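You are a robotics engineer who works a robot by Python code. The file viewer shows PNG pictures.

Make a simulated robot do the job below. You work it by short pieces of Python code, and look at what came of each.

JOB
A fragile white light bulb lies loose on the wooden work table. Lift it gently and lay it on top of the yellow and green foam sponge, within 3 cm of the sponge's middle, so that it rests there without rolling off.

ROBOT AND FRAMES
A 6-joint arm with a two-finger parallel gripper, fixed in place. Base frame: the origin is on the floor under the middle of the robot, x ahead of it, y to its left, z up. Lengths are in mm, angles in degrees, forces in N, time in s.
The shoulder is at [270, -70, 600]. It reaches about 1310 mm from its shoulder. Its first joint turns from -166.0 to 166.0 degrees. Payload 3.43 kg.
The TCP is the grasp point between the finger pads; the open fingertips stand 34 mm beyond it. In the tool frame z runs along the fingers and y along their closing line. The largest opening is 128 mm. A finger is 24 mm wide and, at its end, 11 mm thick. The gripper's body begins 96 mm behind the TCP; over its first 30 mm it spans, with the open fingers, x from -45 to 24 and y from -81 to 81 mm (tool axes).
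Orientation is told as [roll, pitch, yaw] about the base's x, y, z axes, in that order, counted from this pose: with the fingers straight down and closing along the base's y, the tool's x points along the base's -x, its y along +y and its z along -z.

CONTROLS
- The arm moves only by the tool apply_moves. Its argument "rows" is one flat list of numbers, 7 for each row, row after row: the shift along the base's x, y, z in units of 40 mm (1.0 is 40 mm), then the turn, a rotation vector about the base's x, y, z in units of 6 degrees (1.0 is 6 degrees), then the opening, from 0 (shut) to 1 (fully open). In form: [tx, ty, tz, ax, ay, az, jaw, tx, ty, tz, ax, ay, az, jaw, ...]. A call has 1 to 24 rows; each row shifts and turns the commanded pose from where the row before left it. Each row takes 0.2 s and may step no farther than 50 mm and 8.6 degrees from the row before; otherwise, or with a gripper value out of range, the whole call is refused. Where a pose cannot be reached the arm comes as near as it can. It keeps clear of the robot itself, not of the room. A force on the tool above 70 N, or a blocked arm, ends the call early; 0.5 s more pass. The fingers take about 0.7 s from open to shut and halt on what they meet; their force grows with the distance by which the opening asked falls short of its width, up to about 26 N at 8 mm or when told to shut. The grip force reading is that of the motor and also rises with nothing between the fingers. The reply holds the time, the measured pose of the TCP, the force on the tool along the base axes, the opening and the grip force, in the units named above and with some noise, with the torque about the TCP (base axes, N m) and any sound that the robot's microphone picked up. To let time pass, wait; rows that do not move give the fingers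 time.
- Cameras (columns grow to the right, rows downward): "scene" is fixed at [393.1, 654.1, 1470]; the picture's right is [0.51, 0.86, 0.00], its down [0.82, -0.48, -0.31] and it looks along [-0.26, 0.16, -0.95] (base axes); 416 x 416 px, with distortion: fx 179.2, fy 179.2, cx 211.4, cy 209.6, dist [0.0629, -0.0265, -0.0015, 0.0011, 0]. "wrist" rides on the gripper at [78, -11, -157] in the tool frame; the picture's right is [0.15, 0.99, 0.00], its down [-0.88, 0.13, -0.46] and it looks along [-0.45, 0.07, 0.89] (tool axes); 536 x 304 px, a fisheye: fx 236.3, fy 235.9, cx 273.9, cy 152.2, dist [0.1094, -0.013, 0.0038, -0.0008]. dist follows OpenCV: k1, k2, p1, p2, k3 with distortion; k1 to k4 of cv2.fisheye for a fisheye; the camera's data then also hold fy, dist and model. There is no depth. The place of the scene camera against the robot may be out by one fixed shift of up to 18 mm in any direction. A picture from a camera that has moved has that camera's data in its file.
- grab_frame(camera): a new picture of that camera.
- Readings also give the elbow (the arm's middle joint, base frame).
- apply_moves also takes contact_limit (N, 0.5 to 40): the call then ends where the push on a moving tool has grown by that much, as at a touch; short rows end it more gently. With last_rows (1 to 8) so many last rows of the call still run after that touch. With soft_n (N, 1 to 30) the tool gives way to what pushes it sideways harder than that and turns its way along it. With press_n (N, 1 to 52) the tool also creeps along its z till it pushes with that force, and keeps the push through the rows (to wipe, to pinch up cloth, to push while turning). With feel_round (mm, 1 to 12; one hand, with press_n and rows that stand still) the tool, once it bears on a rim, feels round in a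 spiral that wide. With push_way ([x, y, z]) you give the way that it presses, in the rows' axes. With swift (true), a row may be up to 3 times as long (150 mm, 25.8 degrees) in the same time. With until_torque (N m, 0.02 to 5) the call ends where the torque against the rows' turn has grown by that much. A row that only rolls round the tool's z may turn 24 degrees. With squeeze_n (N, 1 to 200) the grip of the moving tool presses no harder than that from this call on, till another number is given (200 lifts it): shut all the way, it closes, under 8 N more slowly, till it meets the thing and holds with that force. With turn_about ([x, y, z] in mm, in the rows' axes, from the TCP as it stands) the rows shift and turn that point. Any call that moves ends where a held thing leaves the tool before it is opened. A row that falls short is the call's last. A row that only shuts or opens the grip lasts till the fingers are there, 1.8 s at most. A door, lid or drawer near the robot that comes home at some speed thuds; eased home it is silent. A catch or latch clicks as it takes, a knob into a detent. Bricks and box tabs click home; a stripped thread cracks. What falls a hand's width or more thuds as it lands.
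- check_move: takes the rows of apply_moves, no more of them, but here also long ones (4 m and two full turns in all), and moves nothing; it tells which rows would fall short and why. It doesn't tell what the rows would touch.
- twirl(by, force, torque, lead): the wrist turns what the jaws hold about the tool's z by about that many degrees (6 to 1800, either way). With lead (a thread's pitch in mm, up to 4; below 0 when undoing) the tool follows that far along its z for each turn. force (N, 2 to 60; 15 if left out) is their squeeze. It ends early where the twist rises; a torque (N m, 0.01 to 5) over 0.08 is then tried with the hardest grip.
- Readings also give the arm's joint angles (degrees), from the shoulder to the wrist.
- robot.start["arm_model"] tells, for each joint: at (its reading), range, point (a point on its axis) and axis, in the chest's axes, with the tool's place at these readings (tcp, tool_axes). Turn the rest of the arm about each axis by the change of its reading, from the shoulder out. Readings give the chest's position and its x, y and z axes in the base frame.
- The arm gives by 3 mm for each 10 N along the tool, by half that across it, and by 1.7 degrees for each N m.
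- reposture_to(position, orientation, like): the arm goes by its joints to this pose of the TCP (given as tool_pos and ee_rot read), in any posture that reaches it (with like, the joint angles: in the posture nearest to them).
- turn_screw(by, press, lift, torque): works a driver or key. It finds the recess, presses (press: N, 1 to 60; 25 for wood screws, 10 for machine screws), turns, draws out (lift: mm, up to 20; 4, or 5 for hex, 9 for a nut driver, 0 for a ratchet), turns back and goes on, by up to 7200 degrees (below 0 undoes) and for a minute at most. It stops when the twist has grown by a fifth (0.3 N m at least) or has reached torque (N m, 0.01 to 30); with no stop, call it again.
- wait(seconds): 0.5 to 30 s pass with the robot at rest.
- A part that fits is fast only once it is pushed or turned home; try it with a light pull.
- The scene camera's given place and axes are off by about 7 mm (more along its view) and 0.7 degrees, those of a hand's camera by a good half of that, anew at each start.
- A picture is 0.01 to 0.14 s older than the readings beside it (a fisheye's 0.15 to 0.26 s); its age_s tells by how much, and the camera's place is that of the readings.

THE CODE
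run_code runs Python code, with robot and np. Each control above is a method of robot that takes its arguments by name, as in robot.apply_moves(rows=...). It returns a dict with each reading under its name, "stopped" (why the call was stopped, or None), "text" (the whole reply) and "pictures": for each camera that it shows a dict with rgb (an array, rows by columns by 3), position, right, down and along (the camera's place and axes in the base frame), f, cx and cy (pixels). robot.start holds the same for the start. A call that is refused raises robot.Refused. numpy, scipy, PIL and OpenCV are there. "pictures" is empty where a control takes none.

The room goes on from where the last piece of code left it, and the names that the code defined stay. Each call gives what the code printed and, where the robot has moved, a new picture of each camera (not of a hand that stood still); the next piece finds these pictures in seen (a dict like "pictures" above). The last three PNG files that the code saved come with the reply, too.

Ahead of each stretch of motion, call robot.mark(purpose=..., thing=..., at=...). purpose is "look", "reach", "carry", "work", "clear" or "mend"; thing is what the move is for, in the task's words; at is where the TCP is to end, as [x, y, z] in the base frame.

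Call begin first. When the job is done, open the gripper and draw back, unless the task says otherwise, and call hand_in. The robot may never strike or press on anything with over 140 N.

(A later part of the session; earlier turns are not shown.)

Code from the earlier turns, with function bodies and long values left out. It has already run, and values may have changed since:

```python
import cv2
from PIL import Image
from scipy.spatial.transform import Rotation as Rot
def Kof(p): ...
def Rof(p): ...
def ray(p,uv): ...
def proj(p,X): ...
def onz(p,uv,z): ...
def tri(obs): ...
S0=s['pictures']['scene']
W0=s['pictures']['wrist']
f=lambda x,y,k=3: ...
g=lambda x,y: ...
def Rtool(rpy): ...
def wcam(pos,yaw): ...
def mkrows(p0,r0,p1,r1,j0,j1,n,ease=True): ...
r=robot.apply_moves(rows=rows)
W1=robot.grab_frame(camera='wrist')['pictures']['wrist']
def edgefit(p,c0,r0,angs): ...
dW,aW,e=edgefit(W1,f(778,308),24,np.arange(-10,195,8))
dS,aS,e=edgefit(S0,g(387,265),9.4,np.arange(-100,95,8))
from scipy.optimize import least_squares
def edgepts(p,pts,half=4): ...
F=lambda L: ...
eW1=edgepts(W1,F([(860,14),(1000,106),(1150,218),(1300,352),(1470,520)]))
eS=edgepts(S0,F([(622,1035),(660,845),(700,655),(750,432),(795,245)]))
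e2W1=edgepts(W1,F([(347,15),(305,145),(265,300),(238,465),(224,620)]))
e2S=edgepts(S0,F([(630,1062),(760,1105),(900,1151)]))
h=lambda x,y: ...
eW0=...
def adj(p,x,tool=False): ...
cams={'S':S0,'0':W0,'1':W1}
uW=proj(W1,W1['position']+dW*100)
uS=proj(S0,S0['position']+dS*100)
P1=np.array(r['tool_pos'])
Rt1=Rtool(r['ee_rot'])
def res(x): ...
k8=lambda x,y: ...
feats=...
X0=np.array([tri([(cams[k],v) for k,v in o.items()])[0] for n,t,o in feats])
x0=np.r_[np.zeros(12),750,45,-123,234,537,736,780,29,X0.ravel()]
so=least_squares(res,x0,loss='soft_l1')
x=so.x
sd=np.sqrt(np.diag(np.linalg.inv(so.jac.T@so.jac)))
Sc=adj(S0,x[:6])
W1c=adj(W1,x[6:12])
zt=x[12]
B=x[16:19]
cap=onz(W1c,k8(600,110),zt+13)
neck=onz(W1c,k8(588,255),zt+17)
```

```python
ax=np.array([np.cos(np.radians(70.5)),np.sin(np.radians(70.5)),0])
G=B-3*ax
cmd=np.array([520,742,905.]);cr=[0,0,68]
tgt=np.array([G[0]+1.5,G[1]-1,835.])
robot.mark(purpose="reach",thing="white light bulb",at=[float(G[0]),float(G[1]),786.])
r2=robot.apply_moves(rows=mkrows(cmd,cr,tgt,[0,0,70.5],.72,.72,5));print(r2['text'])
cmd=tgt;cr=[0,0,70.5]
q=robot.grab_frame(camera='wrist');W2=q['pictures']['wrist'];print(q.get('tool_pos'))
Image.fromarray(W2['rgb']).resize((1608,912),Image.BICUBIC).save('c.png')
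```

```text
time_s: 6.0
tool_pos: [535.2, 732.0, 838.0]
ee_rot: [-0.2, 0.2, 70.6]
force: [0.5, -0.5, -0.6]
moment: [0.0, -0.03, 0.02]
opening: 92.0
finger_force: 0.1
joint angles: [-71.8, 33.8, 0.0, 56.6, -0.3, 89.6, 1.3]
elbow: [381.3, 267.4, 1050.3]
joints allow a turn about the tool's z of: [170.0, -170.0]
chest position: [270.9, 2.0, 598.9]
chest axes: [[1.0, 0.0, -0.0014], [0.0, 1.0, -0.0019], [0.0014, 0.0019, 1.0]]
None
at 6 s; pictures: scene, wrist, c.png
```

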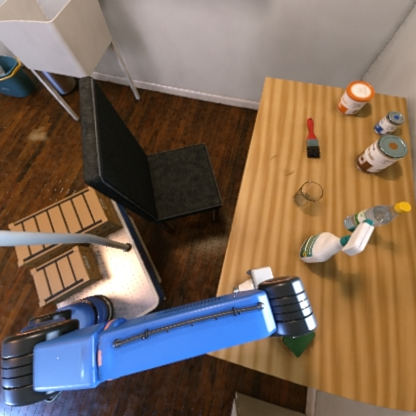

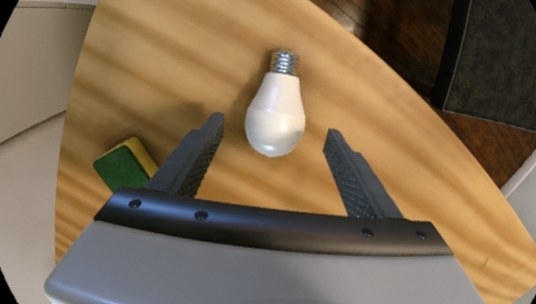

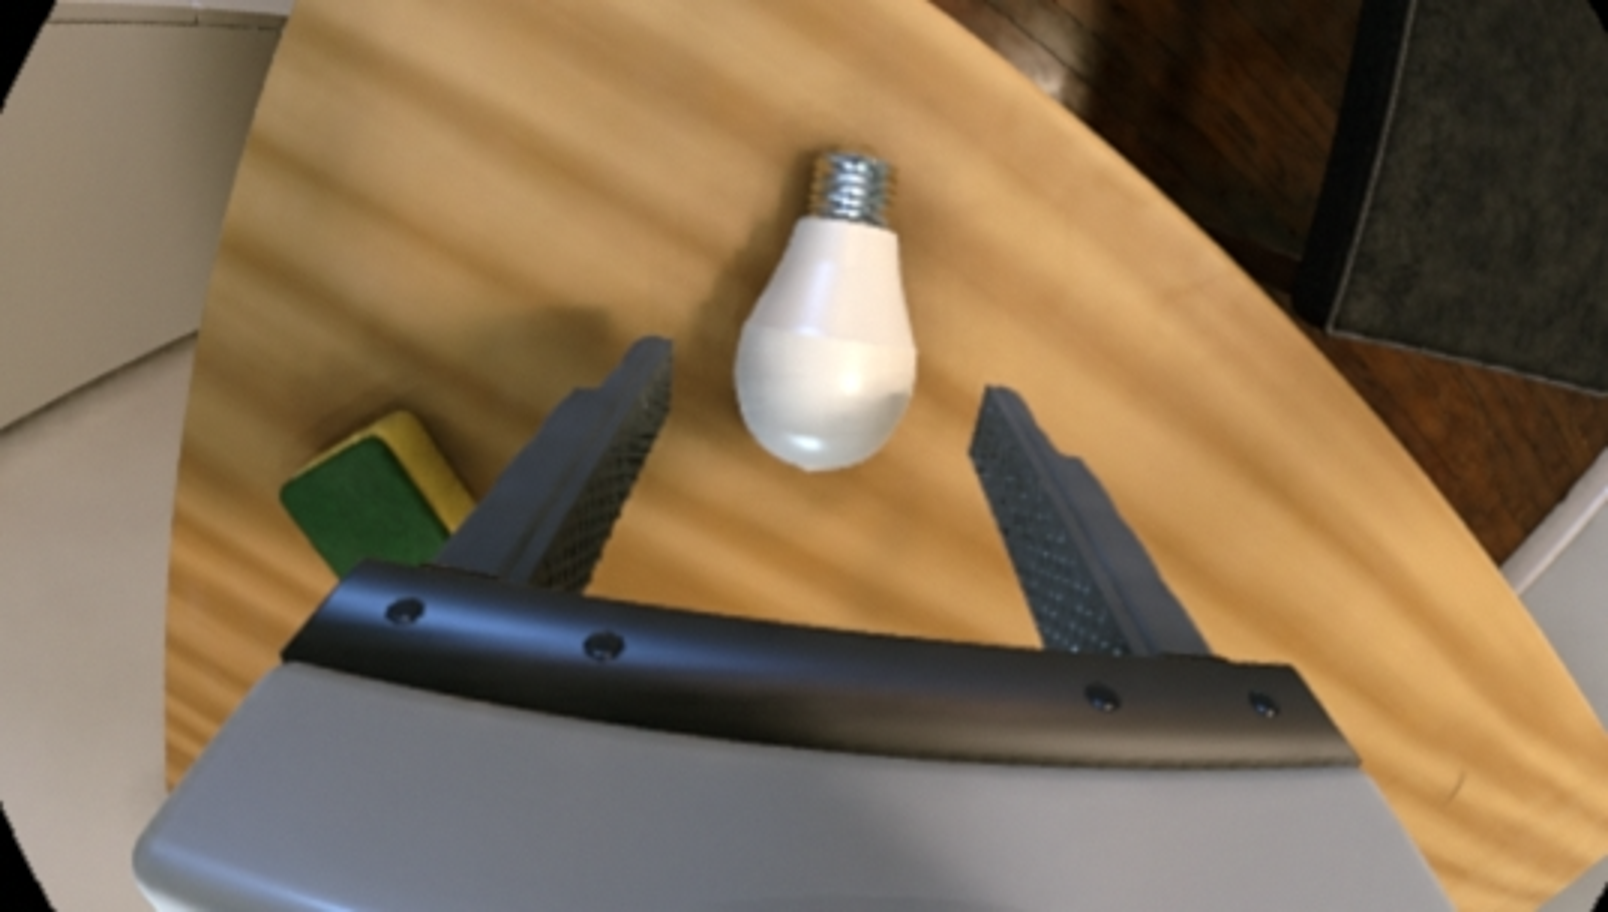

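```python
W2b=robot.grab_frame(camera='wrist')['pictures']['wrist']
print(W2['position'],W2b['position'],W2['age_s'],W2b['age_s'],W1['age_s'],np.abs(W2['rgb'].astype(int)-W2b['rgb']).mean())
W2=W2b
dW2,aW2,e=edgefit(W2,f(825,380),30,np.arange(-10,195,8));uW2=proj(W2,W2['position']+dW2*100);print(uW2,np.degrees(aW2),e)
eW2=edgepts(W2,F([(950,15),(1100,133),(1250,272),(1380,420),(1500,570)]))
e2W2=edgepts(W2,F([(290,15),(245,145),(203,310),(178,470),(166,640)]))
cams['2']=W2
d={n:o for n,t,o in feats}
d['mark1']['2']=f(1458,787);d['c1']['2']=f(279,494);d['c2']['2']=f(376,434);d['chair']['2']=f(1330,331)
P2=np.array(r2['tool_pos']);Rt2=Rtool(r2['ee_rot'])
def res(x):
    C={'S':adj(S0,x[:6]),'0':adj(W0,x[6:12]),'1':adj(W1,x[6:12]+x[-12:-6]),'2':adj(W2,x[6:12]+x[-6:])}
    zt,ang,d1,d2=x[12:16];B=x[16:19];rad=x[19];X=x[20:-12].reshape(-1,3)
    o=[x[:3]/12,x[3:6]/.6,x[6:9]/3,x[9:12]/.4,x[-12:]/np.array([.7,.7,.7,.15,.15,.15]*2)]
    for (n,t,ob),Xi in zip(feats,X):
        for k,v in ob.items(): o.append((proj(C[k],Xi)-v)/.7)
        if t:o.append([(Xi[2]-zt)/.5])
    a=np.radians(ang);n1=np.array([np.cos(a),np.sin(a)]);n2=np.array([np.sin(a),-np.cos(a)])
    for k,e,n,dd in(('1',eW1,n1,d1),('2',eW2,n1,d1),('S',eS,n1,d1),('0',eW0,n1,d1),('1',e2W1,n2,d2),('2',e2W2,n2,d2),('S',e2S,n2,d2)):
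        o.append(((onz(C[k],e,zt)[:,:2]-[540,740])@n-dd)/2)
    o+=[(proj(C['1'],B)-uW)/.5,(proj(C['2'],B)-uW2)/.5,(proj(C['S'],B)-uS)/.5,[(B[2]-zt-rad)/.7],[(rad/np.linalg.norm(B-C['1']['position'])-np.sin(aW))*236/.2],[(rad/np.linalg.norm(B-C['2']['position'])-np.sin(aW2))*236/.2]]
    o.append((proj(C['2'],P2+Rt2@np.array([0,0,34.]))-f(825,397))/2)
    return np.concatenate(o)
so=least_squares(res,np.r_[x[:47],np.zeros(12)],loss='soft_l1');x=so.x
sd=np.sqrt(np.diag(np.linalg.inv(so.jac.T@so.jac)))
print(x[:20],'\n',sd[:20],'\n',x[20:].reshape(-1,3),so.cost,np.abs(so.fun).max())
Sc=adj(S0,x[:6]);W2c=adj(W2,x[6:12]+x[-6:]);zt=x[12];B=x[16:19]
cap=onz(W2c,f(857,155),zt+13);print(cap,np.degrees(np.arctan2(*(B-cap)[1::-1])),'B in tool',Rt2.T@(B-P2))
print('sponge bottom',tri([(adj(W1,x[6:12]+x[-12:-6]),f(441,360)),(W2c,f(405,409))]))
```

```text
[520.6 657.2 994.7] [520.6 657.2 994.7] 0.241 0.241 0.259 0.8728274744697565
[274.1 126.3] 7.206937226225606 0.12947117910049863
[   3.    14.2   -5.4   -0.1   -0.5    0.2    1.1   -0.4   -0.6    0.
    0.1   -0.5  745.3   45.3 -124.8  237.8  535.9  737.   774.8   29.4] 
 [6.2 5.5 5.1 0.4 0.5 0.4 1.9 1.7 2.9 0.2 0.2 0.4 3.8 0.4 1.7 3.5 1.8 1.7
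 3.6 0.3] 
 [[ 127.4 1137.5  745.5]
 [ 234.6 1143.9  745.4]
 [ 355.6 1107.2  755. ]
 [ 358.  1110.9  833.5]
 [ 541.1 1211.7  952.7]
 [ 770.6  741.9  772.5]
 [ 711.7  727.1  766.9]
 [ 125.9  871.5  477.1]
 [-273.7  982.5  494.9]
 [   0.2    0.2    0. ]
 [  -0.    -0.1    0. ]
 [  -0.3   -0.3    0. ]
 [   0.1   -0.     0. ]] 8.61817235533292 1.2700574834940426
[512.2 669.1 758.3] 70.75968605245706 B in tool [-5.1  1.2 63.2]
sponge bottom (array([711.2, 726.3, 744.7]), [0.2582387190271818, 0.25823871902741197])
at 6 s; pictures: none, as the robot has not moved
```

```python
r3=robot.apply_moves(rows=mkrows([0,0,0],cr,[0,1.5,-50],cr,.72,.72,4),contact_limit=4);print(r3['text'])
W3=robot.grab_frame(camera='wrist')['pictures']['wrist']
Image.fromarray(W3['rgb']).resize((1608,912),Image.BICUBIC).save('c.png')
P3=np.array(r3['tool_pos']);Rt3=Rtool(r3['ee_rot']);print(Rt3.T@(B-P3),(proj(adj(W3,x[6:12]),B)+.5)*3)
```

```text
time_s: 8.5
tool_pos: [536.6, 734.9, 787.1]
ee_rot: [-0.2, 0.2, 70.6]
force: [0.0, 0.0, 0.1]
moment: [0.01, -0.01, 0.01]
opening: 92.0
finger_force: 0.1
joint angles: [-71.8, 33.8, 0.0, 62.4, -0.3, 83.9, 1.3]
elbow: [381.3, 267.4, 1050.3]
joints allow a turn about the tool's z of: [170.0, -170.0]
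chest position: [270.9, 2.0, 598.9]
chest axes: [[1.0, 0.0, -0.0014], [0.0, 1.0, -0.0019], [0.0014, 0.0019, 1.0]]
[-1.8  1.4 12.3] [821.8 439.2]
at 9 s; pictures: scene, wrist, c.png
```

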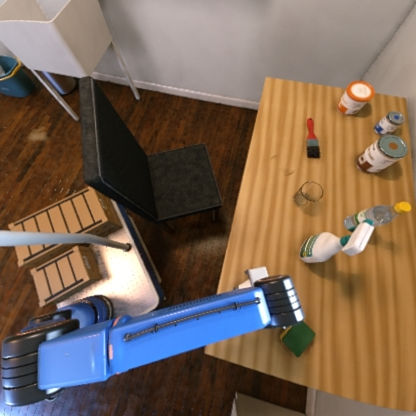

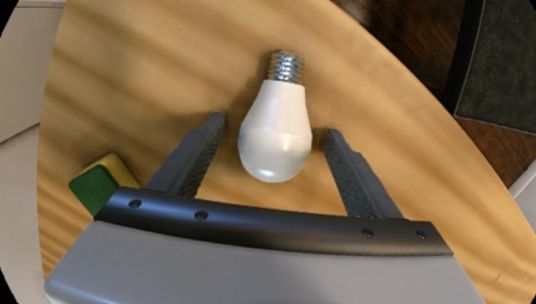

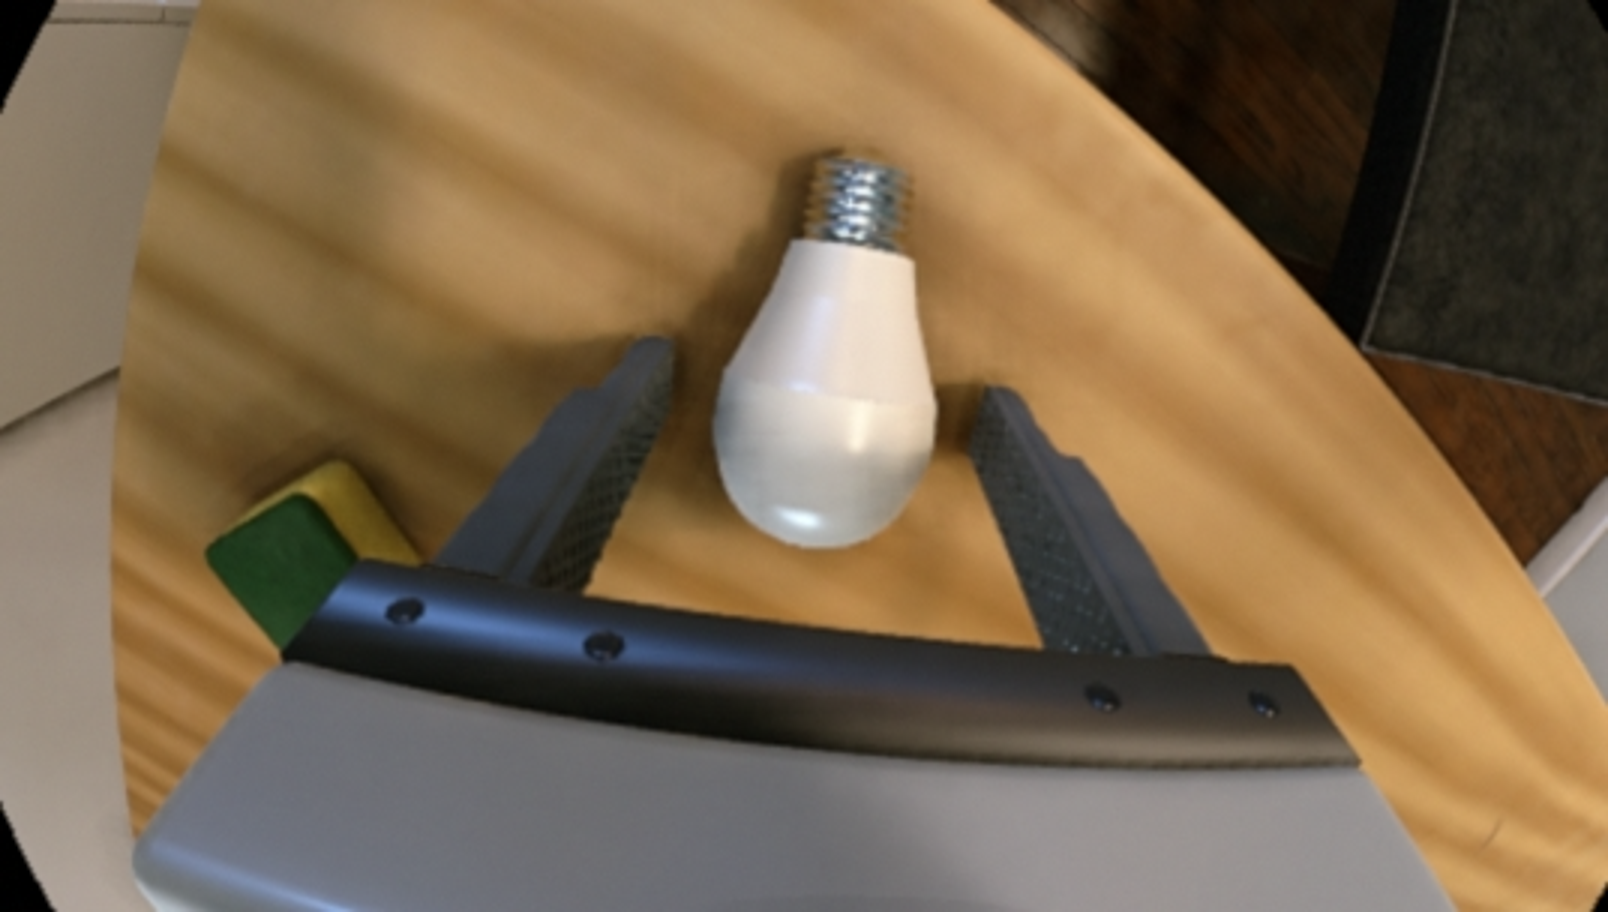

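```python
r4=robot.apply_moves(rows=[0,0,0,0,0,0,0],squeeze_n=5);print(r4['text'])
W4=robot.grab_frame(camera='wrist')['pictures']['wrist']
Image.fromarray(W4['rgb']).resize((1608,912),Image.BICUBIC).save('c.png')
```

```text
time_s: 11.7
tool_pos: [537.0, 733.6, 789.1]
ee_rot: [-0.1, 0.2, 70.6]
force: [0.6, 1.1, 1.0]
mean force: [-0.03, -0.09, 0.23]
moment: [-0.01, 0.02, -0.01]
opening: 57.5
finger_force: 6.0
joint angles: [-71.7, 33.8, 0.0, 62.4, -0.1, 83.8, 1.2]
elbow: [382.4, 268.1, 1050.9]
joints allow a turn about the tool's z of: [170.0, -170.0]
chest position: [270.8, 2.0, 598.9]
chest axes: [[1.0, 0.0, -0.0014], [0.0, 1.0, -0.0019], [0.0014, 0.0019, 1.0]]
at 12 s; pictures: scene, wrist, c.png
```

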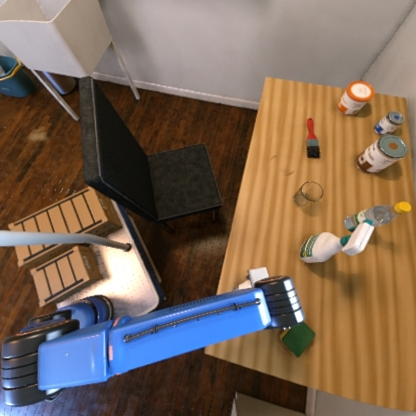

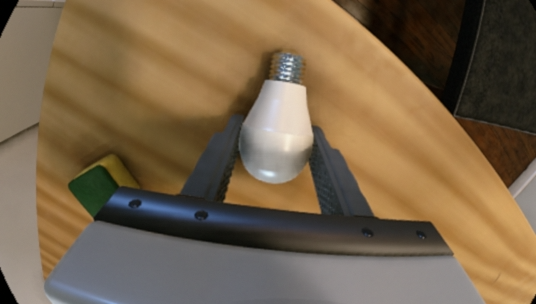

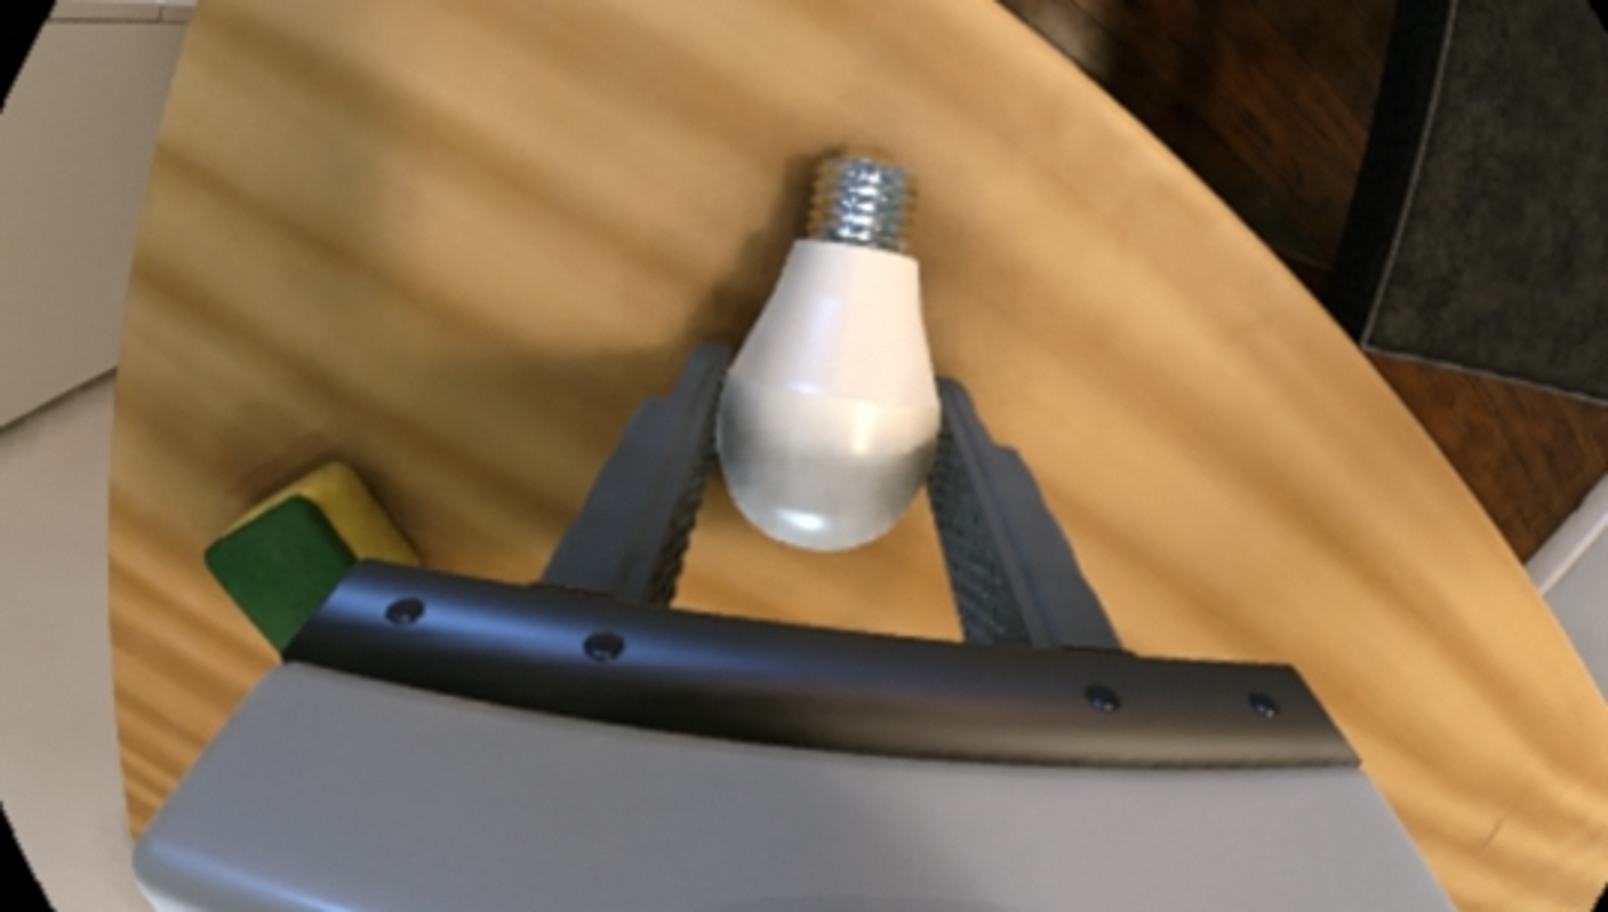

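```python
W3c=adj(W3,x[6:12]);W1c=adj(W1,x[6:12]+x[-12:-6])
print('c1',tri([(Sc,g(746,821)),(W1c,f(337,436)),(W2c,f(279,494)),(W3c,f(204,553))]))
print('c2',tri([(Sc,g(616,685)),(W1c,f(420,377)),(W2c,f(376,434)),(W3c,f(303,489))]))
sp=onz(Sc,[g(757,503),g(886,632),g(746,821),g(616,685)],771);print(sp,sp.mean(0))
u=(sp[0]+sp[1]-sp[2]-sp[3]);u/=np.linalg.norm(u);syaw=np.degrees(np.arctan2(u[1],u[0]));print(syaw)
place=sp.mean(0)+u*24;place[2]=788+27;print(place)
def pathrows(pts,yaws,jaws):
    rows=[]
    for i in range(1,len(pts)):
        rows+=list((np.array(pts[i],float)-pts[i-1])/40)+[0,0,(yaws[i]-yaws[i-1])/6,jaws[i]]
    return [float(v) for v in rows]
robot.mark(purpose="carry",thing="white light bulb",at=[float(v) for v in place])
pts=np.array([[0,0,0],[0,0,3],[0,0,10],[1,0,21],[4,1,34],[9,3,47],[15,5,57]],float)
r5=robot.apply_moves(rows=pathrows(pts,[0,0,0,0,.5,1.5,2.5],[0]*7));print(r5['text'])
W5=robot.grab_frame(camera='wrist')['pictures']['wrist']
Image.fromarray(W5['rgb']).resize((1608,912),Image.BICUBIC).save('c.png')
```

```text
c1 (array([771.6, 742.3, 771. ]), [0.3904695599371106, 0.22158873343364774, 0.4939213687639007, 0.396090255299869])
c2 (array([713.2, 727.6, 764.6]), [0.33173023537545754, 0.38192808678330686, 0.6726048221048252, 0.5260173536479524])
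[[688.7 817.  771. ]
 [749.8 832.3 771. ]
 [771.4 742.6 771. ]
 [710.5 726.5 771. ]] [730.1 779.6 771. ]
103.55396210827898
[724.5 802.9 815. ]
time_s: 14.4
tool_pos: [551.0, 739.1, 845.2]
ee_rot: [0.1, 0.1, 72.9]
force: [-0.8, 0.4, -0.4]
moment: [-0.03, 0.0, 0.0]
opening: 44.2
finger_force: 0.1
joint angles: [-70.9, 35.3, 0.0, 53.1, 0.1, 91.5, -2.0]
elbow: [391.5, 277.1, 1042.9]
joints allow a turn about the tool's z of: [170.0, -170.0]
chest position: [270.9, 2.1, 598.9]
chest axes: [[1.0, 0.0, -0.0015], [0.0, 1.0, -0.0019], [0.0015, 0.0019, 1.0]]
stopped in row 6: the held thing left the tool; the commanded pose is now the measured one
at 14 s; pictures: scene, wrist, c.png
```

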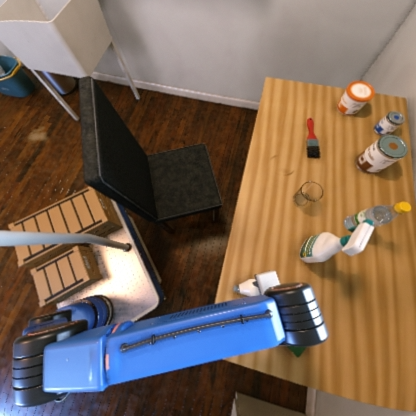

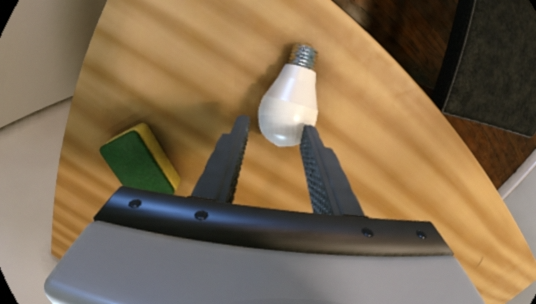

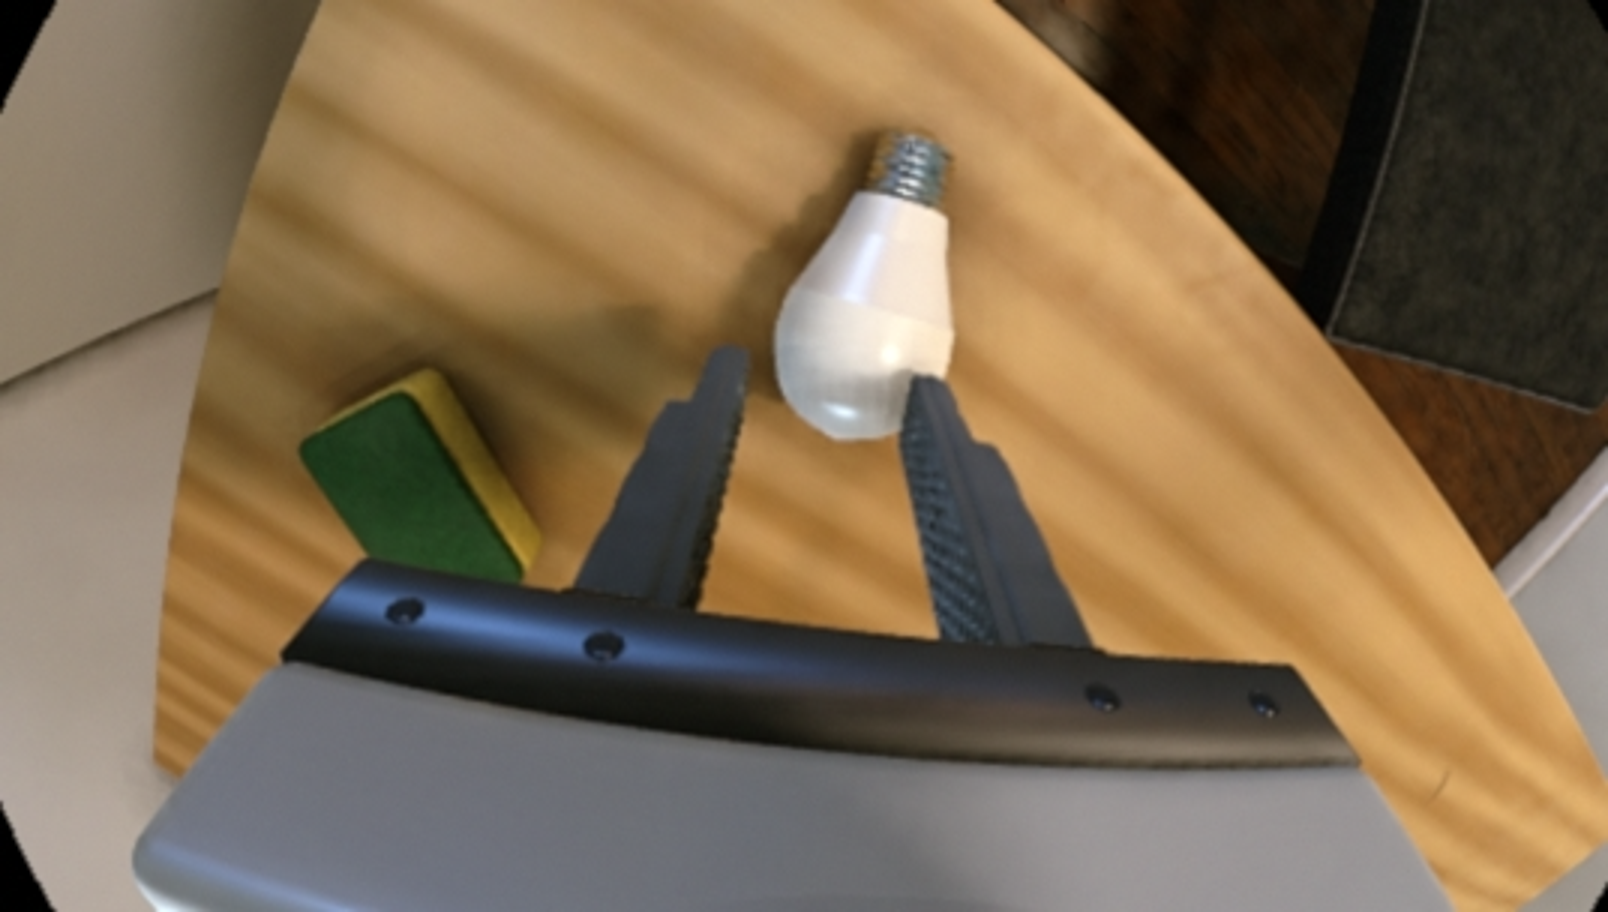

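```python
q=robot.grab_frame(camera='wrist');W5b=q['pictures']['wrist']
print(np.abs(W5['rgb'].astype(int)-W5b['rgb'])[30:150,250:325].mean())
W5c=adj(W5b,x[6:12])
d5,a5,e=edgefit(W5c,f(863,350),29.5,np.r_[np.arange(-8,12,6),np.arange(75,205,8)]);print(np.degrees(a5),e,W5c['position']+d5*29.4/np.sin(a5))
B5=W5c['position']+d5*(B[2]-W5c['position'][2])/d5[2];cap5=onz(W5c,f(916,135),zt+13)
print(B,B5,cap,cap5,np.degrees(np.arctan2(*(B5-cap5)[1::-1])))
for Wx,rr,c0 in ((W3,r3,f(825,436)),(W4,r4,f(829,438))):
    Wc=adj(Wx,x[6:12]);dd,aa,e=edgefit(Wc,c0,37,np.arange(20,170,6));Bx=Wc['position']+dd*29.4/np.sin(aa)
    print(np.degrees(aa),e,Bx,Rtool(rr['ee_rot']).T@(Bx-rr['tool_pos']))
a=Image.fromarray(W4['rgb'][40:220,180:380]).resize((1200,1080),Image.BICUBIC);a.save('a.png')
Image.fromarray(W5b['rgb'][30:210,180:380]).resize((1200,1080),Image.BICUBIC).save('b.png')
print({k:v for k,v in r5.items() if k not in('pictures','text')})
```

```text
17.163962962962962
6.863535512938631 0.8394238850571336 [533.8 743.  770.6]
[535.9 737.  774.8] [533.9 741.5 774.8] [512.2 669.1 758.3] [508.2 671.4 758.3] 69.90434967272655
8.510288595524218 0.058848387470016965 [537.1 742.2 766.4] [-7.1  2.1 20.6]
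8.602670918089515 0.5245485344839647 [535.7 741.8 768.7] [-7.4  4.  20.4]
{'stopped': 'stopped in row 6: the held thing left the tool; the commanded pose is now the measured one', 'time_s': 14.4, 'tool_pos': [551.0, 739.1, 845.2], 'ee_rot': [0.1, 0.1, 72.9], 'force': [-0.8, 0.4, -0.4], 'moment': [-0.03, 0.0, 0.0], 'opening': 44.2, 'finger_force': 0.1, 'joint angles': [-70.9, 35.3, 0.0, 53.1, 0.1, 91.5, -2.0], 'elbow': [391.5, 277.1, 1042.9], "joints allow a turn about the tool's z of": [170.0, -170.0], 'chest position': [270.9, 2.1, 598.9], 'chest axes': [[1.0, 0.0, -0.0015], [0.0, 1.0, -0.0019], [0.0015, 0.0019, 1.0]], 'stopped in row 6': 'the held thing left the tool; the commanded pose is now the measured one'}
at 16 s; pictures: a.png, b.png
```

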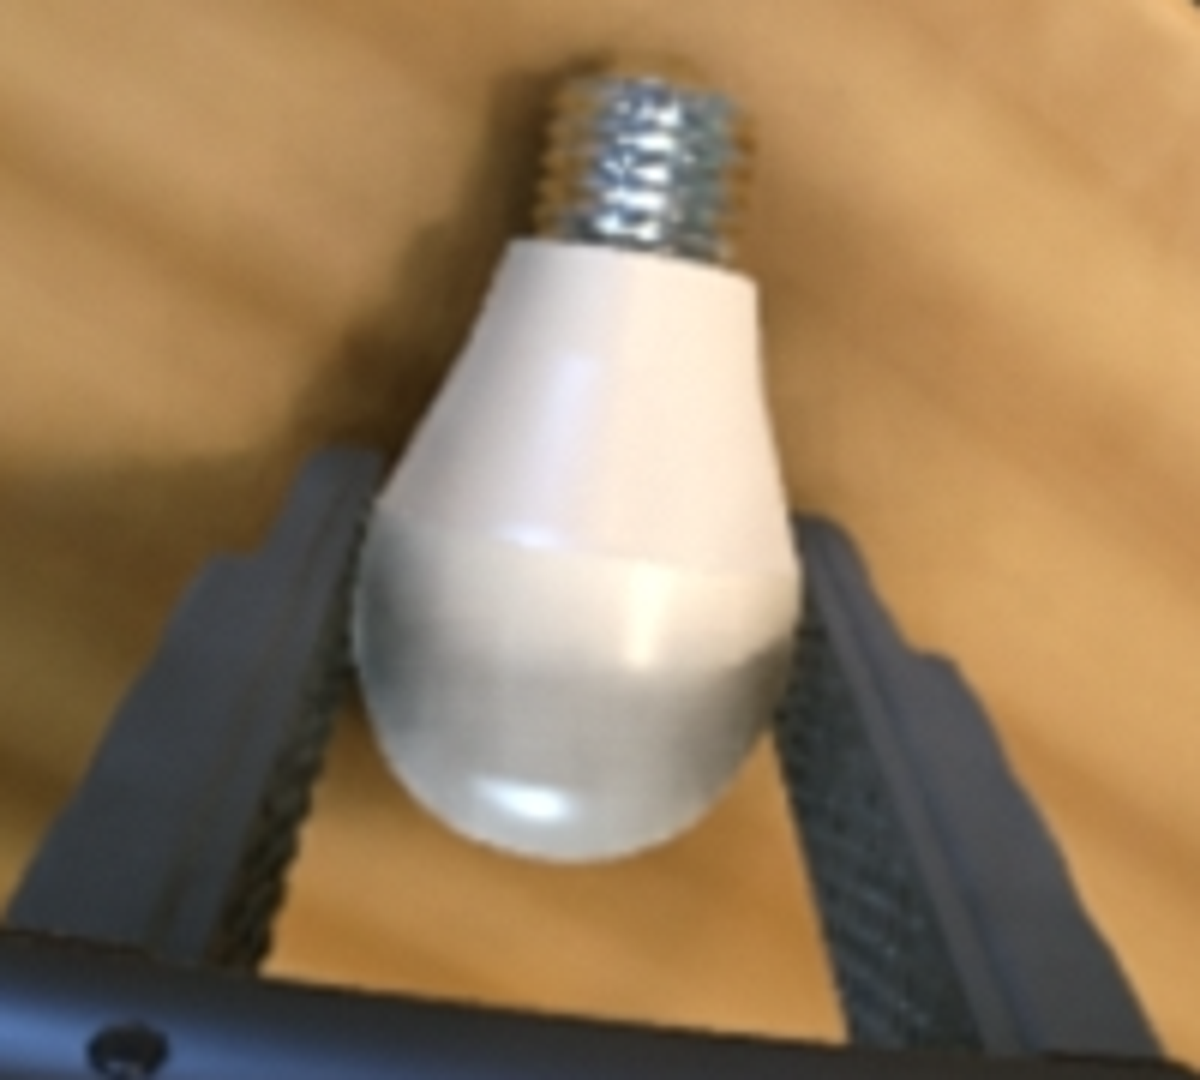

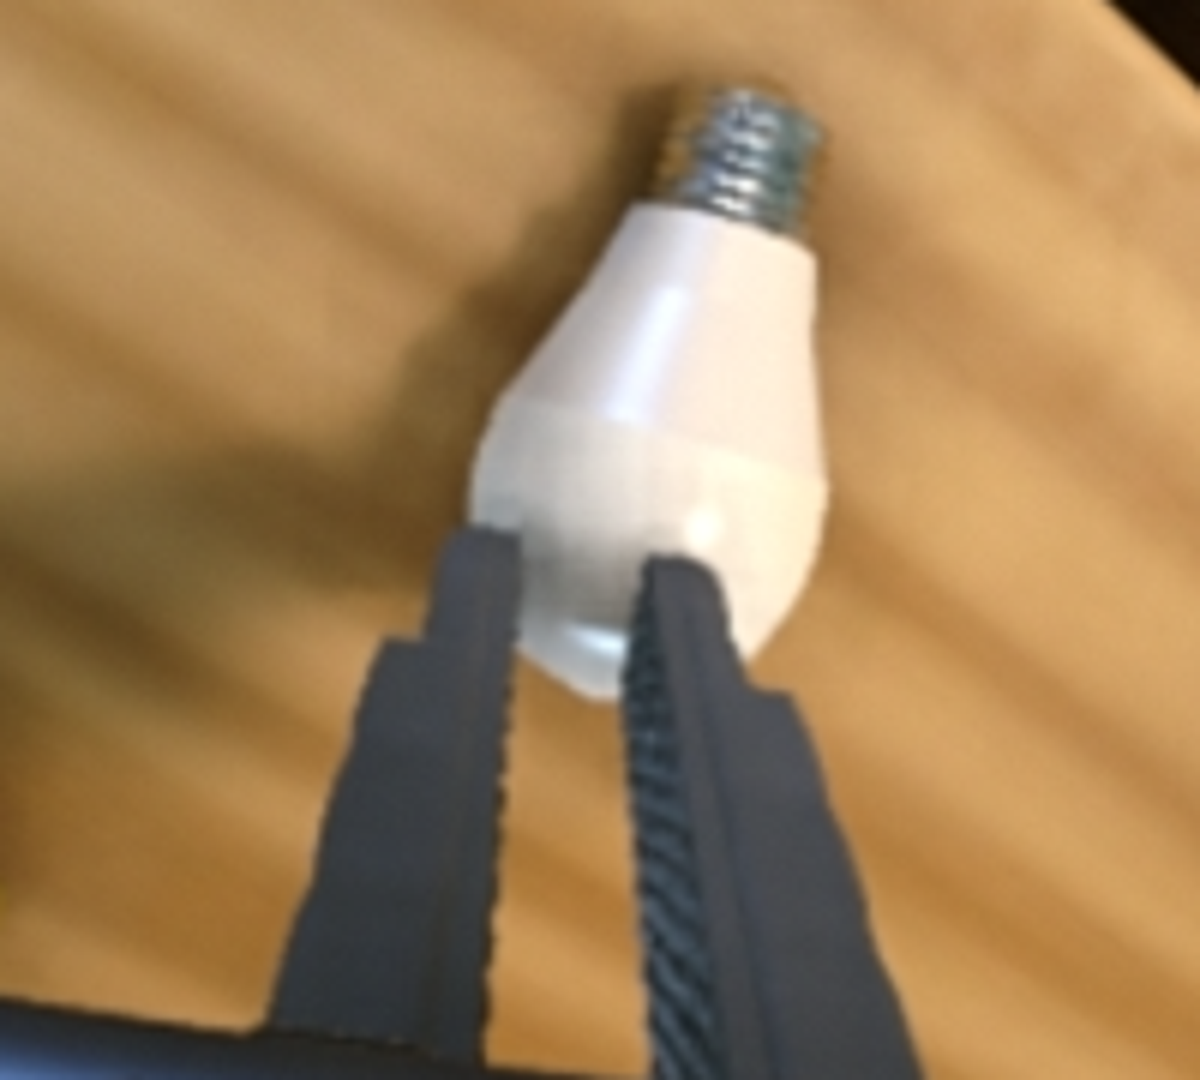

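```python
def rect(p,c,z,half=110,k=3.5):
    n=int(2*half*k);a=np.radians(70.5);e_d=np.array([np.cos(a),np.sin(a),0]);e_r=np.array([-np.sin(a),np.cos(a),0])
    t=(np.arange(n)-n/2)/k;U,V=np.meshgrid(t,t);X=np.array([c[0],c[1],z])+U[...,None]*e_r+V[...,None]*e_d
    uv=proj(p,X.reshape(-1,3)).reshape(n,n,2).astype(np.float32)
    im=cv2.remap(p['rgb'],uv[...,0],uv[...,1],cv2.INTER_CUBIC)
    for m in range(-100,101,20):
        i=int(n/2+m*k)
        if 0<=i<n: im[i,::4]=(0,0,255);im[::4,i]=(0,0,255)
    return im
W4c=adj(W4,x[6:12]);W5a=adj(W5,x[6:12])
Image.fromarray(np.vstack([np.hstack([rect(p,B,775,90,3) for p in (W1c,W2c,W3c)]),np.hstack([rect(p,B,775,90,3) for p in (W4c,W5a,W5c)])])).save('a.png')
S5=robot.grab_frame(camera='scene')['pictures']['scene']
Image.fromarray(np.hstack([S0['rgb'][265:315,222:282],S5['rgb'][265:315,222:282]])).resize((1440,600),Image.BICUBIC).save('b.png')
Image.fromarray(np.vstack([np.hstack([rect(p,B,745,180,1.5) for p in (W1c,W2c,W3c)]),np.hstack([rect(p,B,745,180,1.5) for p in (W4c,W5a,Sc)])])).save('c.png')
```

```text
at 17 s; pictures: a.png, b.png, c.png
```

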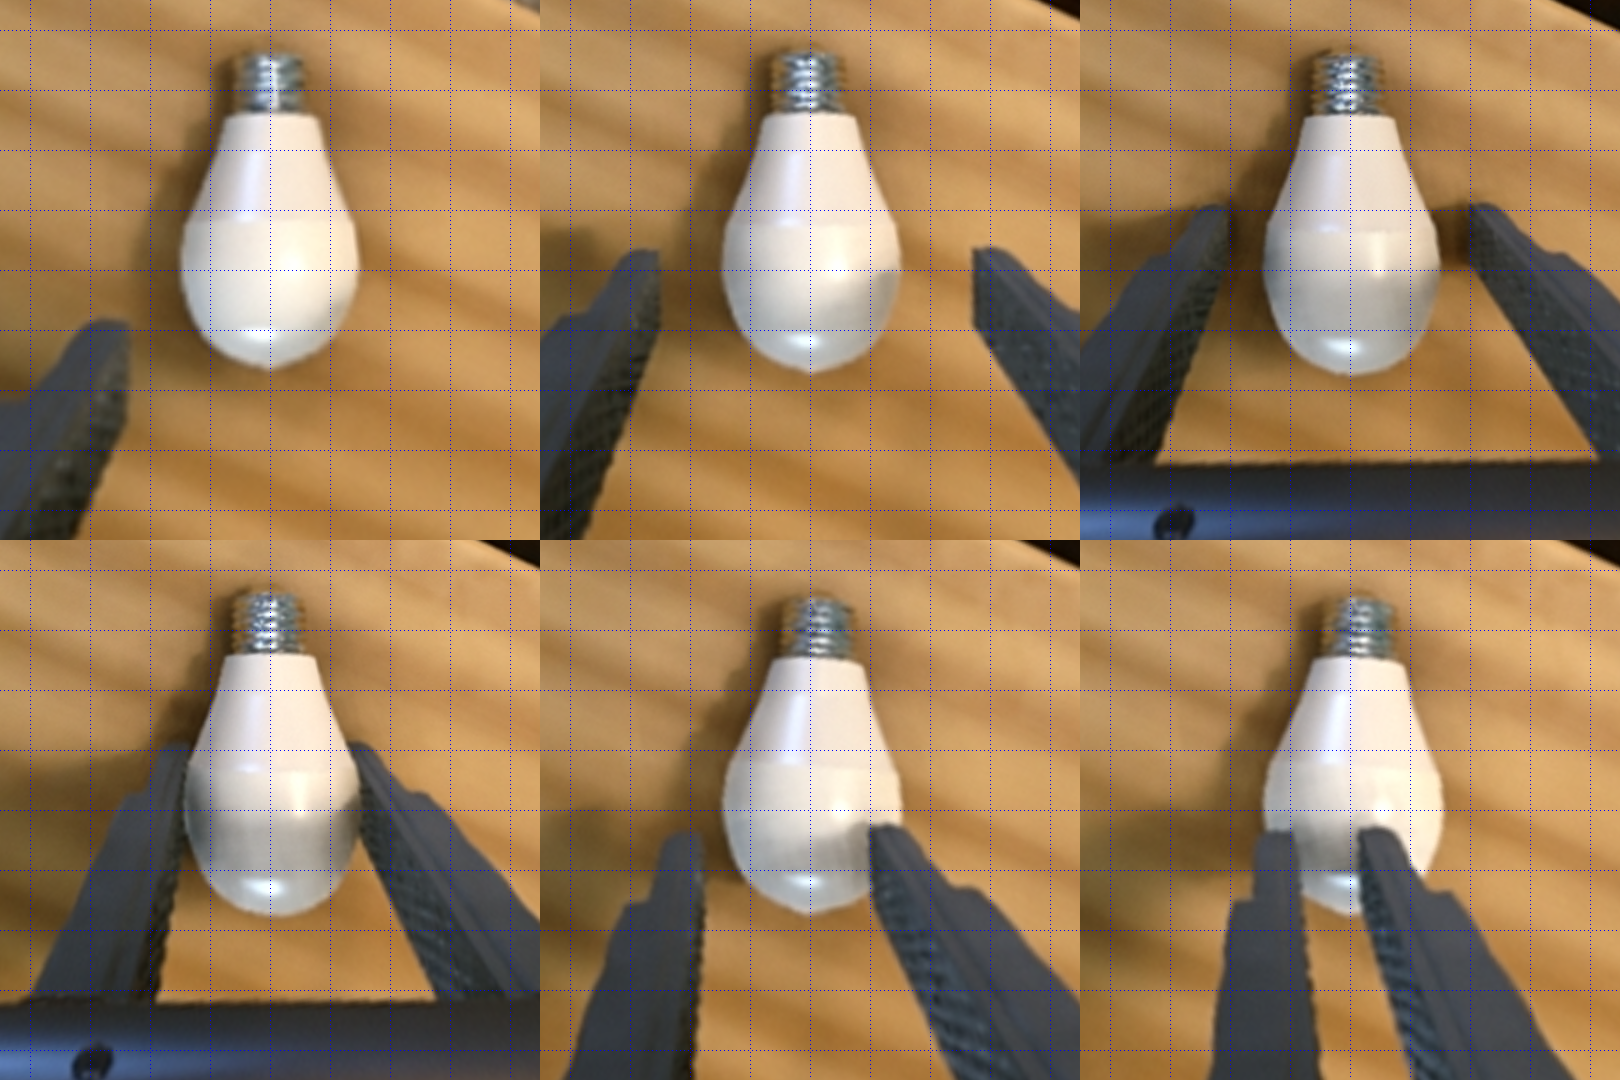

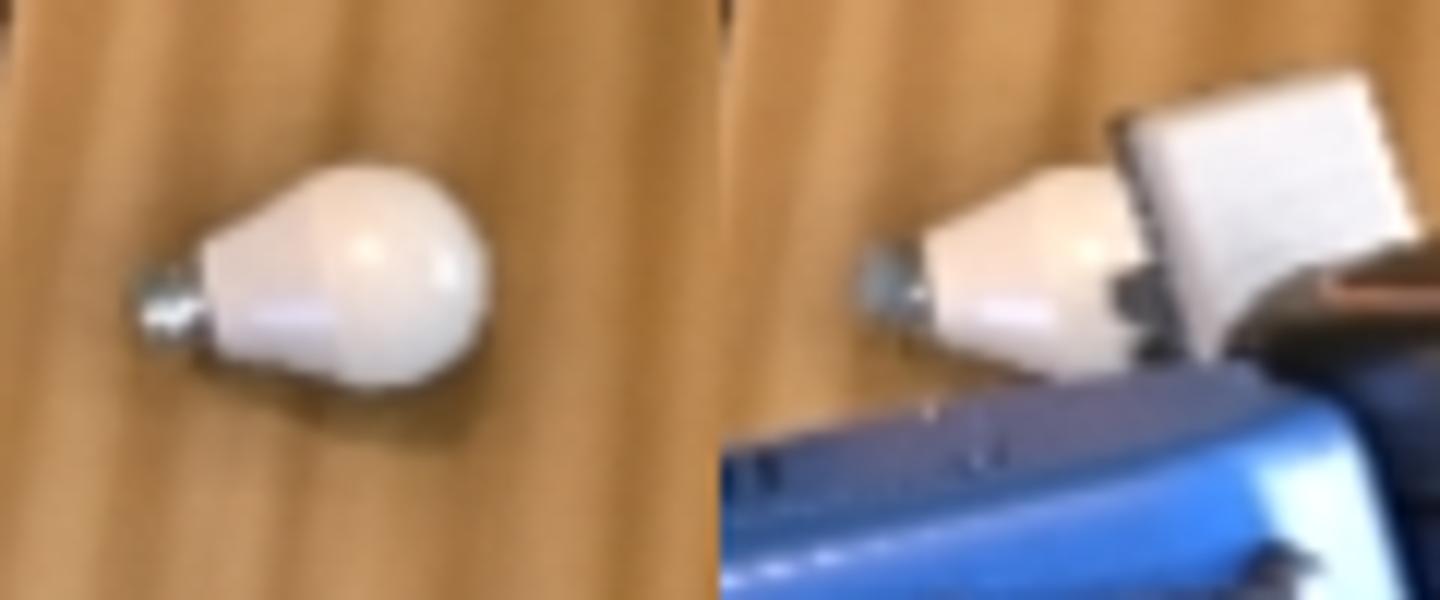

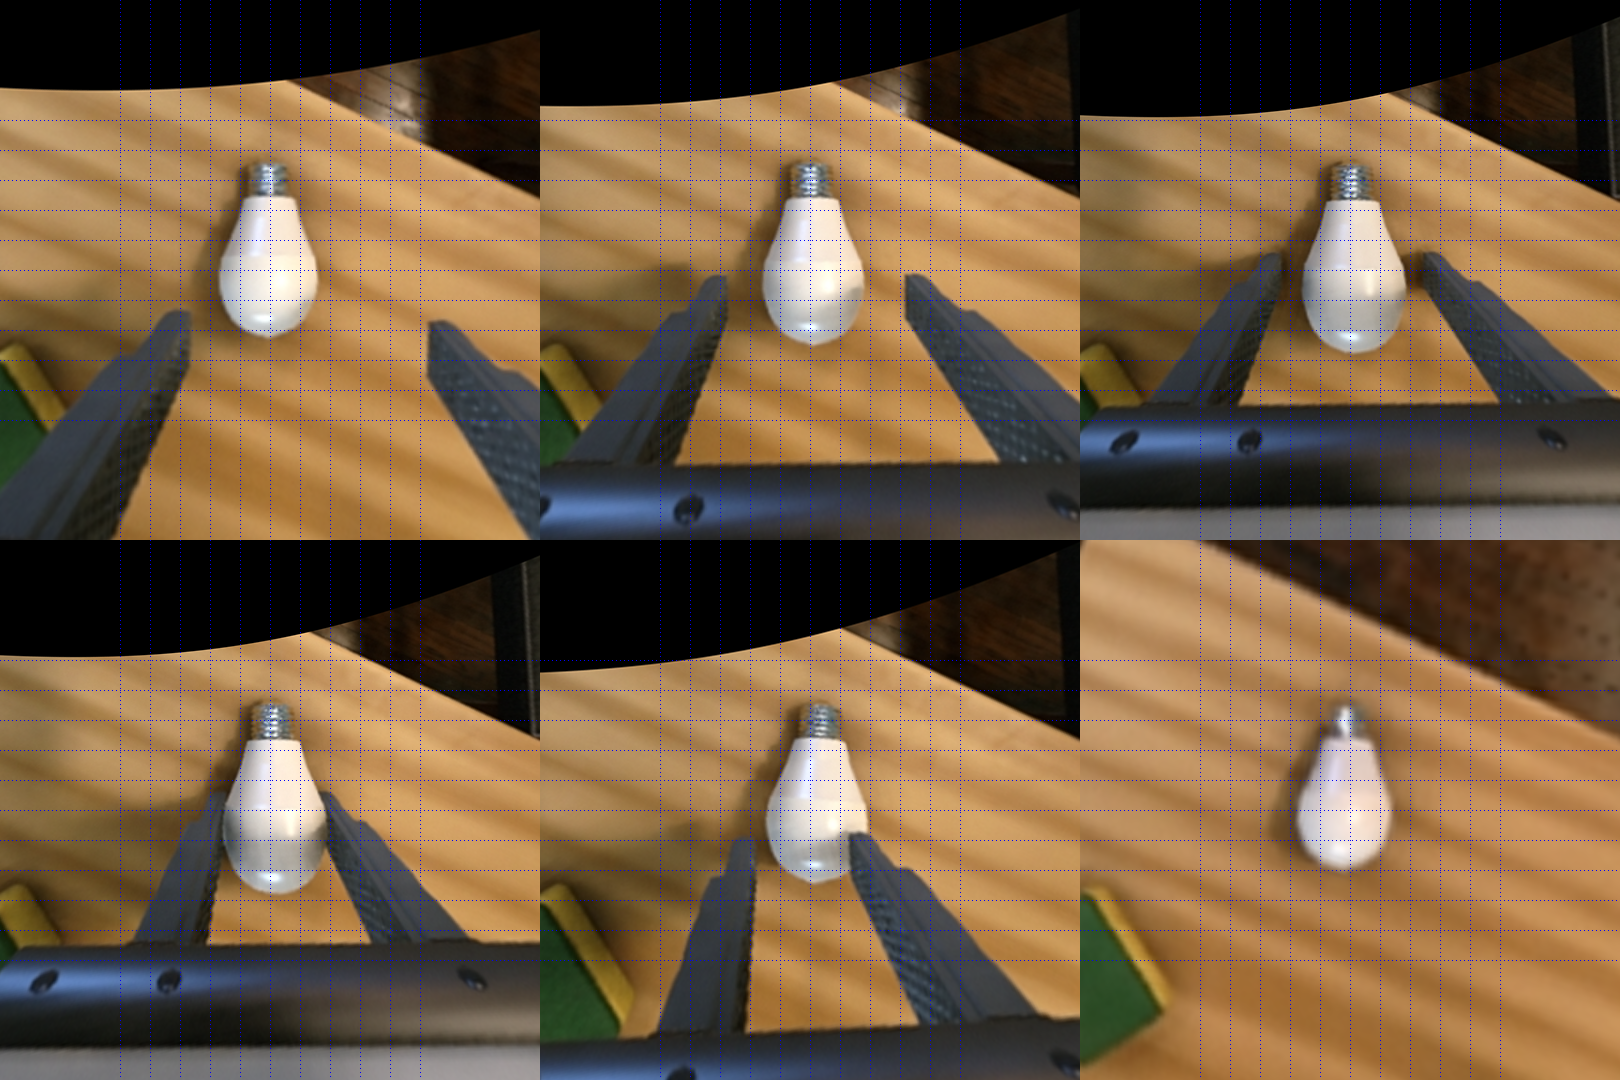

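```python
robot.mark(purpose="mend",thing="white light bulb",at=[535,733.5,784])
p5=np.array(r5['tool_pos'])
rows=mkrows(p5,r5['ee_rot'],[535,733.5,845],[0,0,69.3],.68,.68,4)
r6=robot.apply_moves(rows=rows);print(r6['text'])
if r6['opening']>82 and not r6['stopped']:
    p6=np.array(r6['tool_pos'])
    r7=robot.apply_moves(rows=mkrows([0,0,0],cr,[0,0,-61],cr,.68,.68,4),contact_limit=3);print(r7['text'])
    W7=robot.grab_frame(camera='wrist')['pictures']['wrist']
    Image.fromarray(W7['rgb']).resize((1608,912),Image.BICUBIC).save('c.png')
    Image.fromarray(rect(adj(W7,x[6:12]),r7['tool_pos'],775,90,5)).save('a.png')
```

```text
time_s: 18.2
tool_pos: [533.9, 733.0, 843.9]
ee_rot: [-0.1, 0.0, 69.1]
force: [1.3, 0.2, -1.1]
moment: [0.0, 0.0, 0.01]
opening: 87.1
finger_force: 0.0
joint angles: [-71.9, 33.8, 0.0, 55.8, -0.1, 90.3, 2.8]
elbow: [379.6, 266.9, 1052.4]
joints allow a turn about the tool's z of: [170.0, -170.0]
chest position: [270.9, 2.1, 598.9]
chest axes: [[1.0, 0.0, -0.0014], [0.0, 1.0, -0.0019], [0.0014, 0.0019, 1.0]]
time_s: 21.5
tool_pos: [532.2, 732.6, 783.0]
ee_rot: [0.0, 0.1, 69.1]
force: [0.1, 0.6, 0.9]
moment: [0.01, 0.04, 0.03]
opening: 87.1
finger_force: 0.1
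joint angles: [-71.9, 33.5, 0.0, 63.4, -0.1, 83.0, 2.8]
elbow: [379.0, 263.6, 1050.1]
joints allow a turn about the tool's z of: [170.0, -170.0]
chest position: [270.8, 2.0, 598.9]
chest axes: [[1.0, 0.0, -0.0014], [0.0, 1.0, -0.0019], [0.0014, 0.0019, 1.0]]
stopped in row 4: the force on the tool changed by as much as was asked; the commanded pose now lies on the row's line, as far along as the tool got
at 22 s; pictures: scene, wrist, c.png, a.png
```

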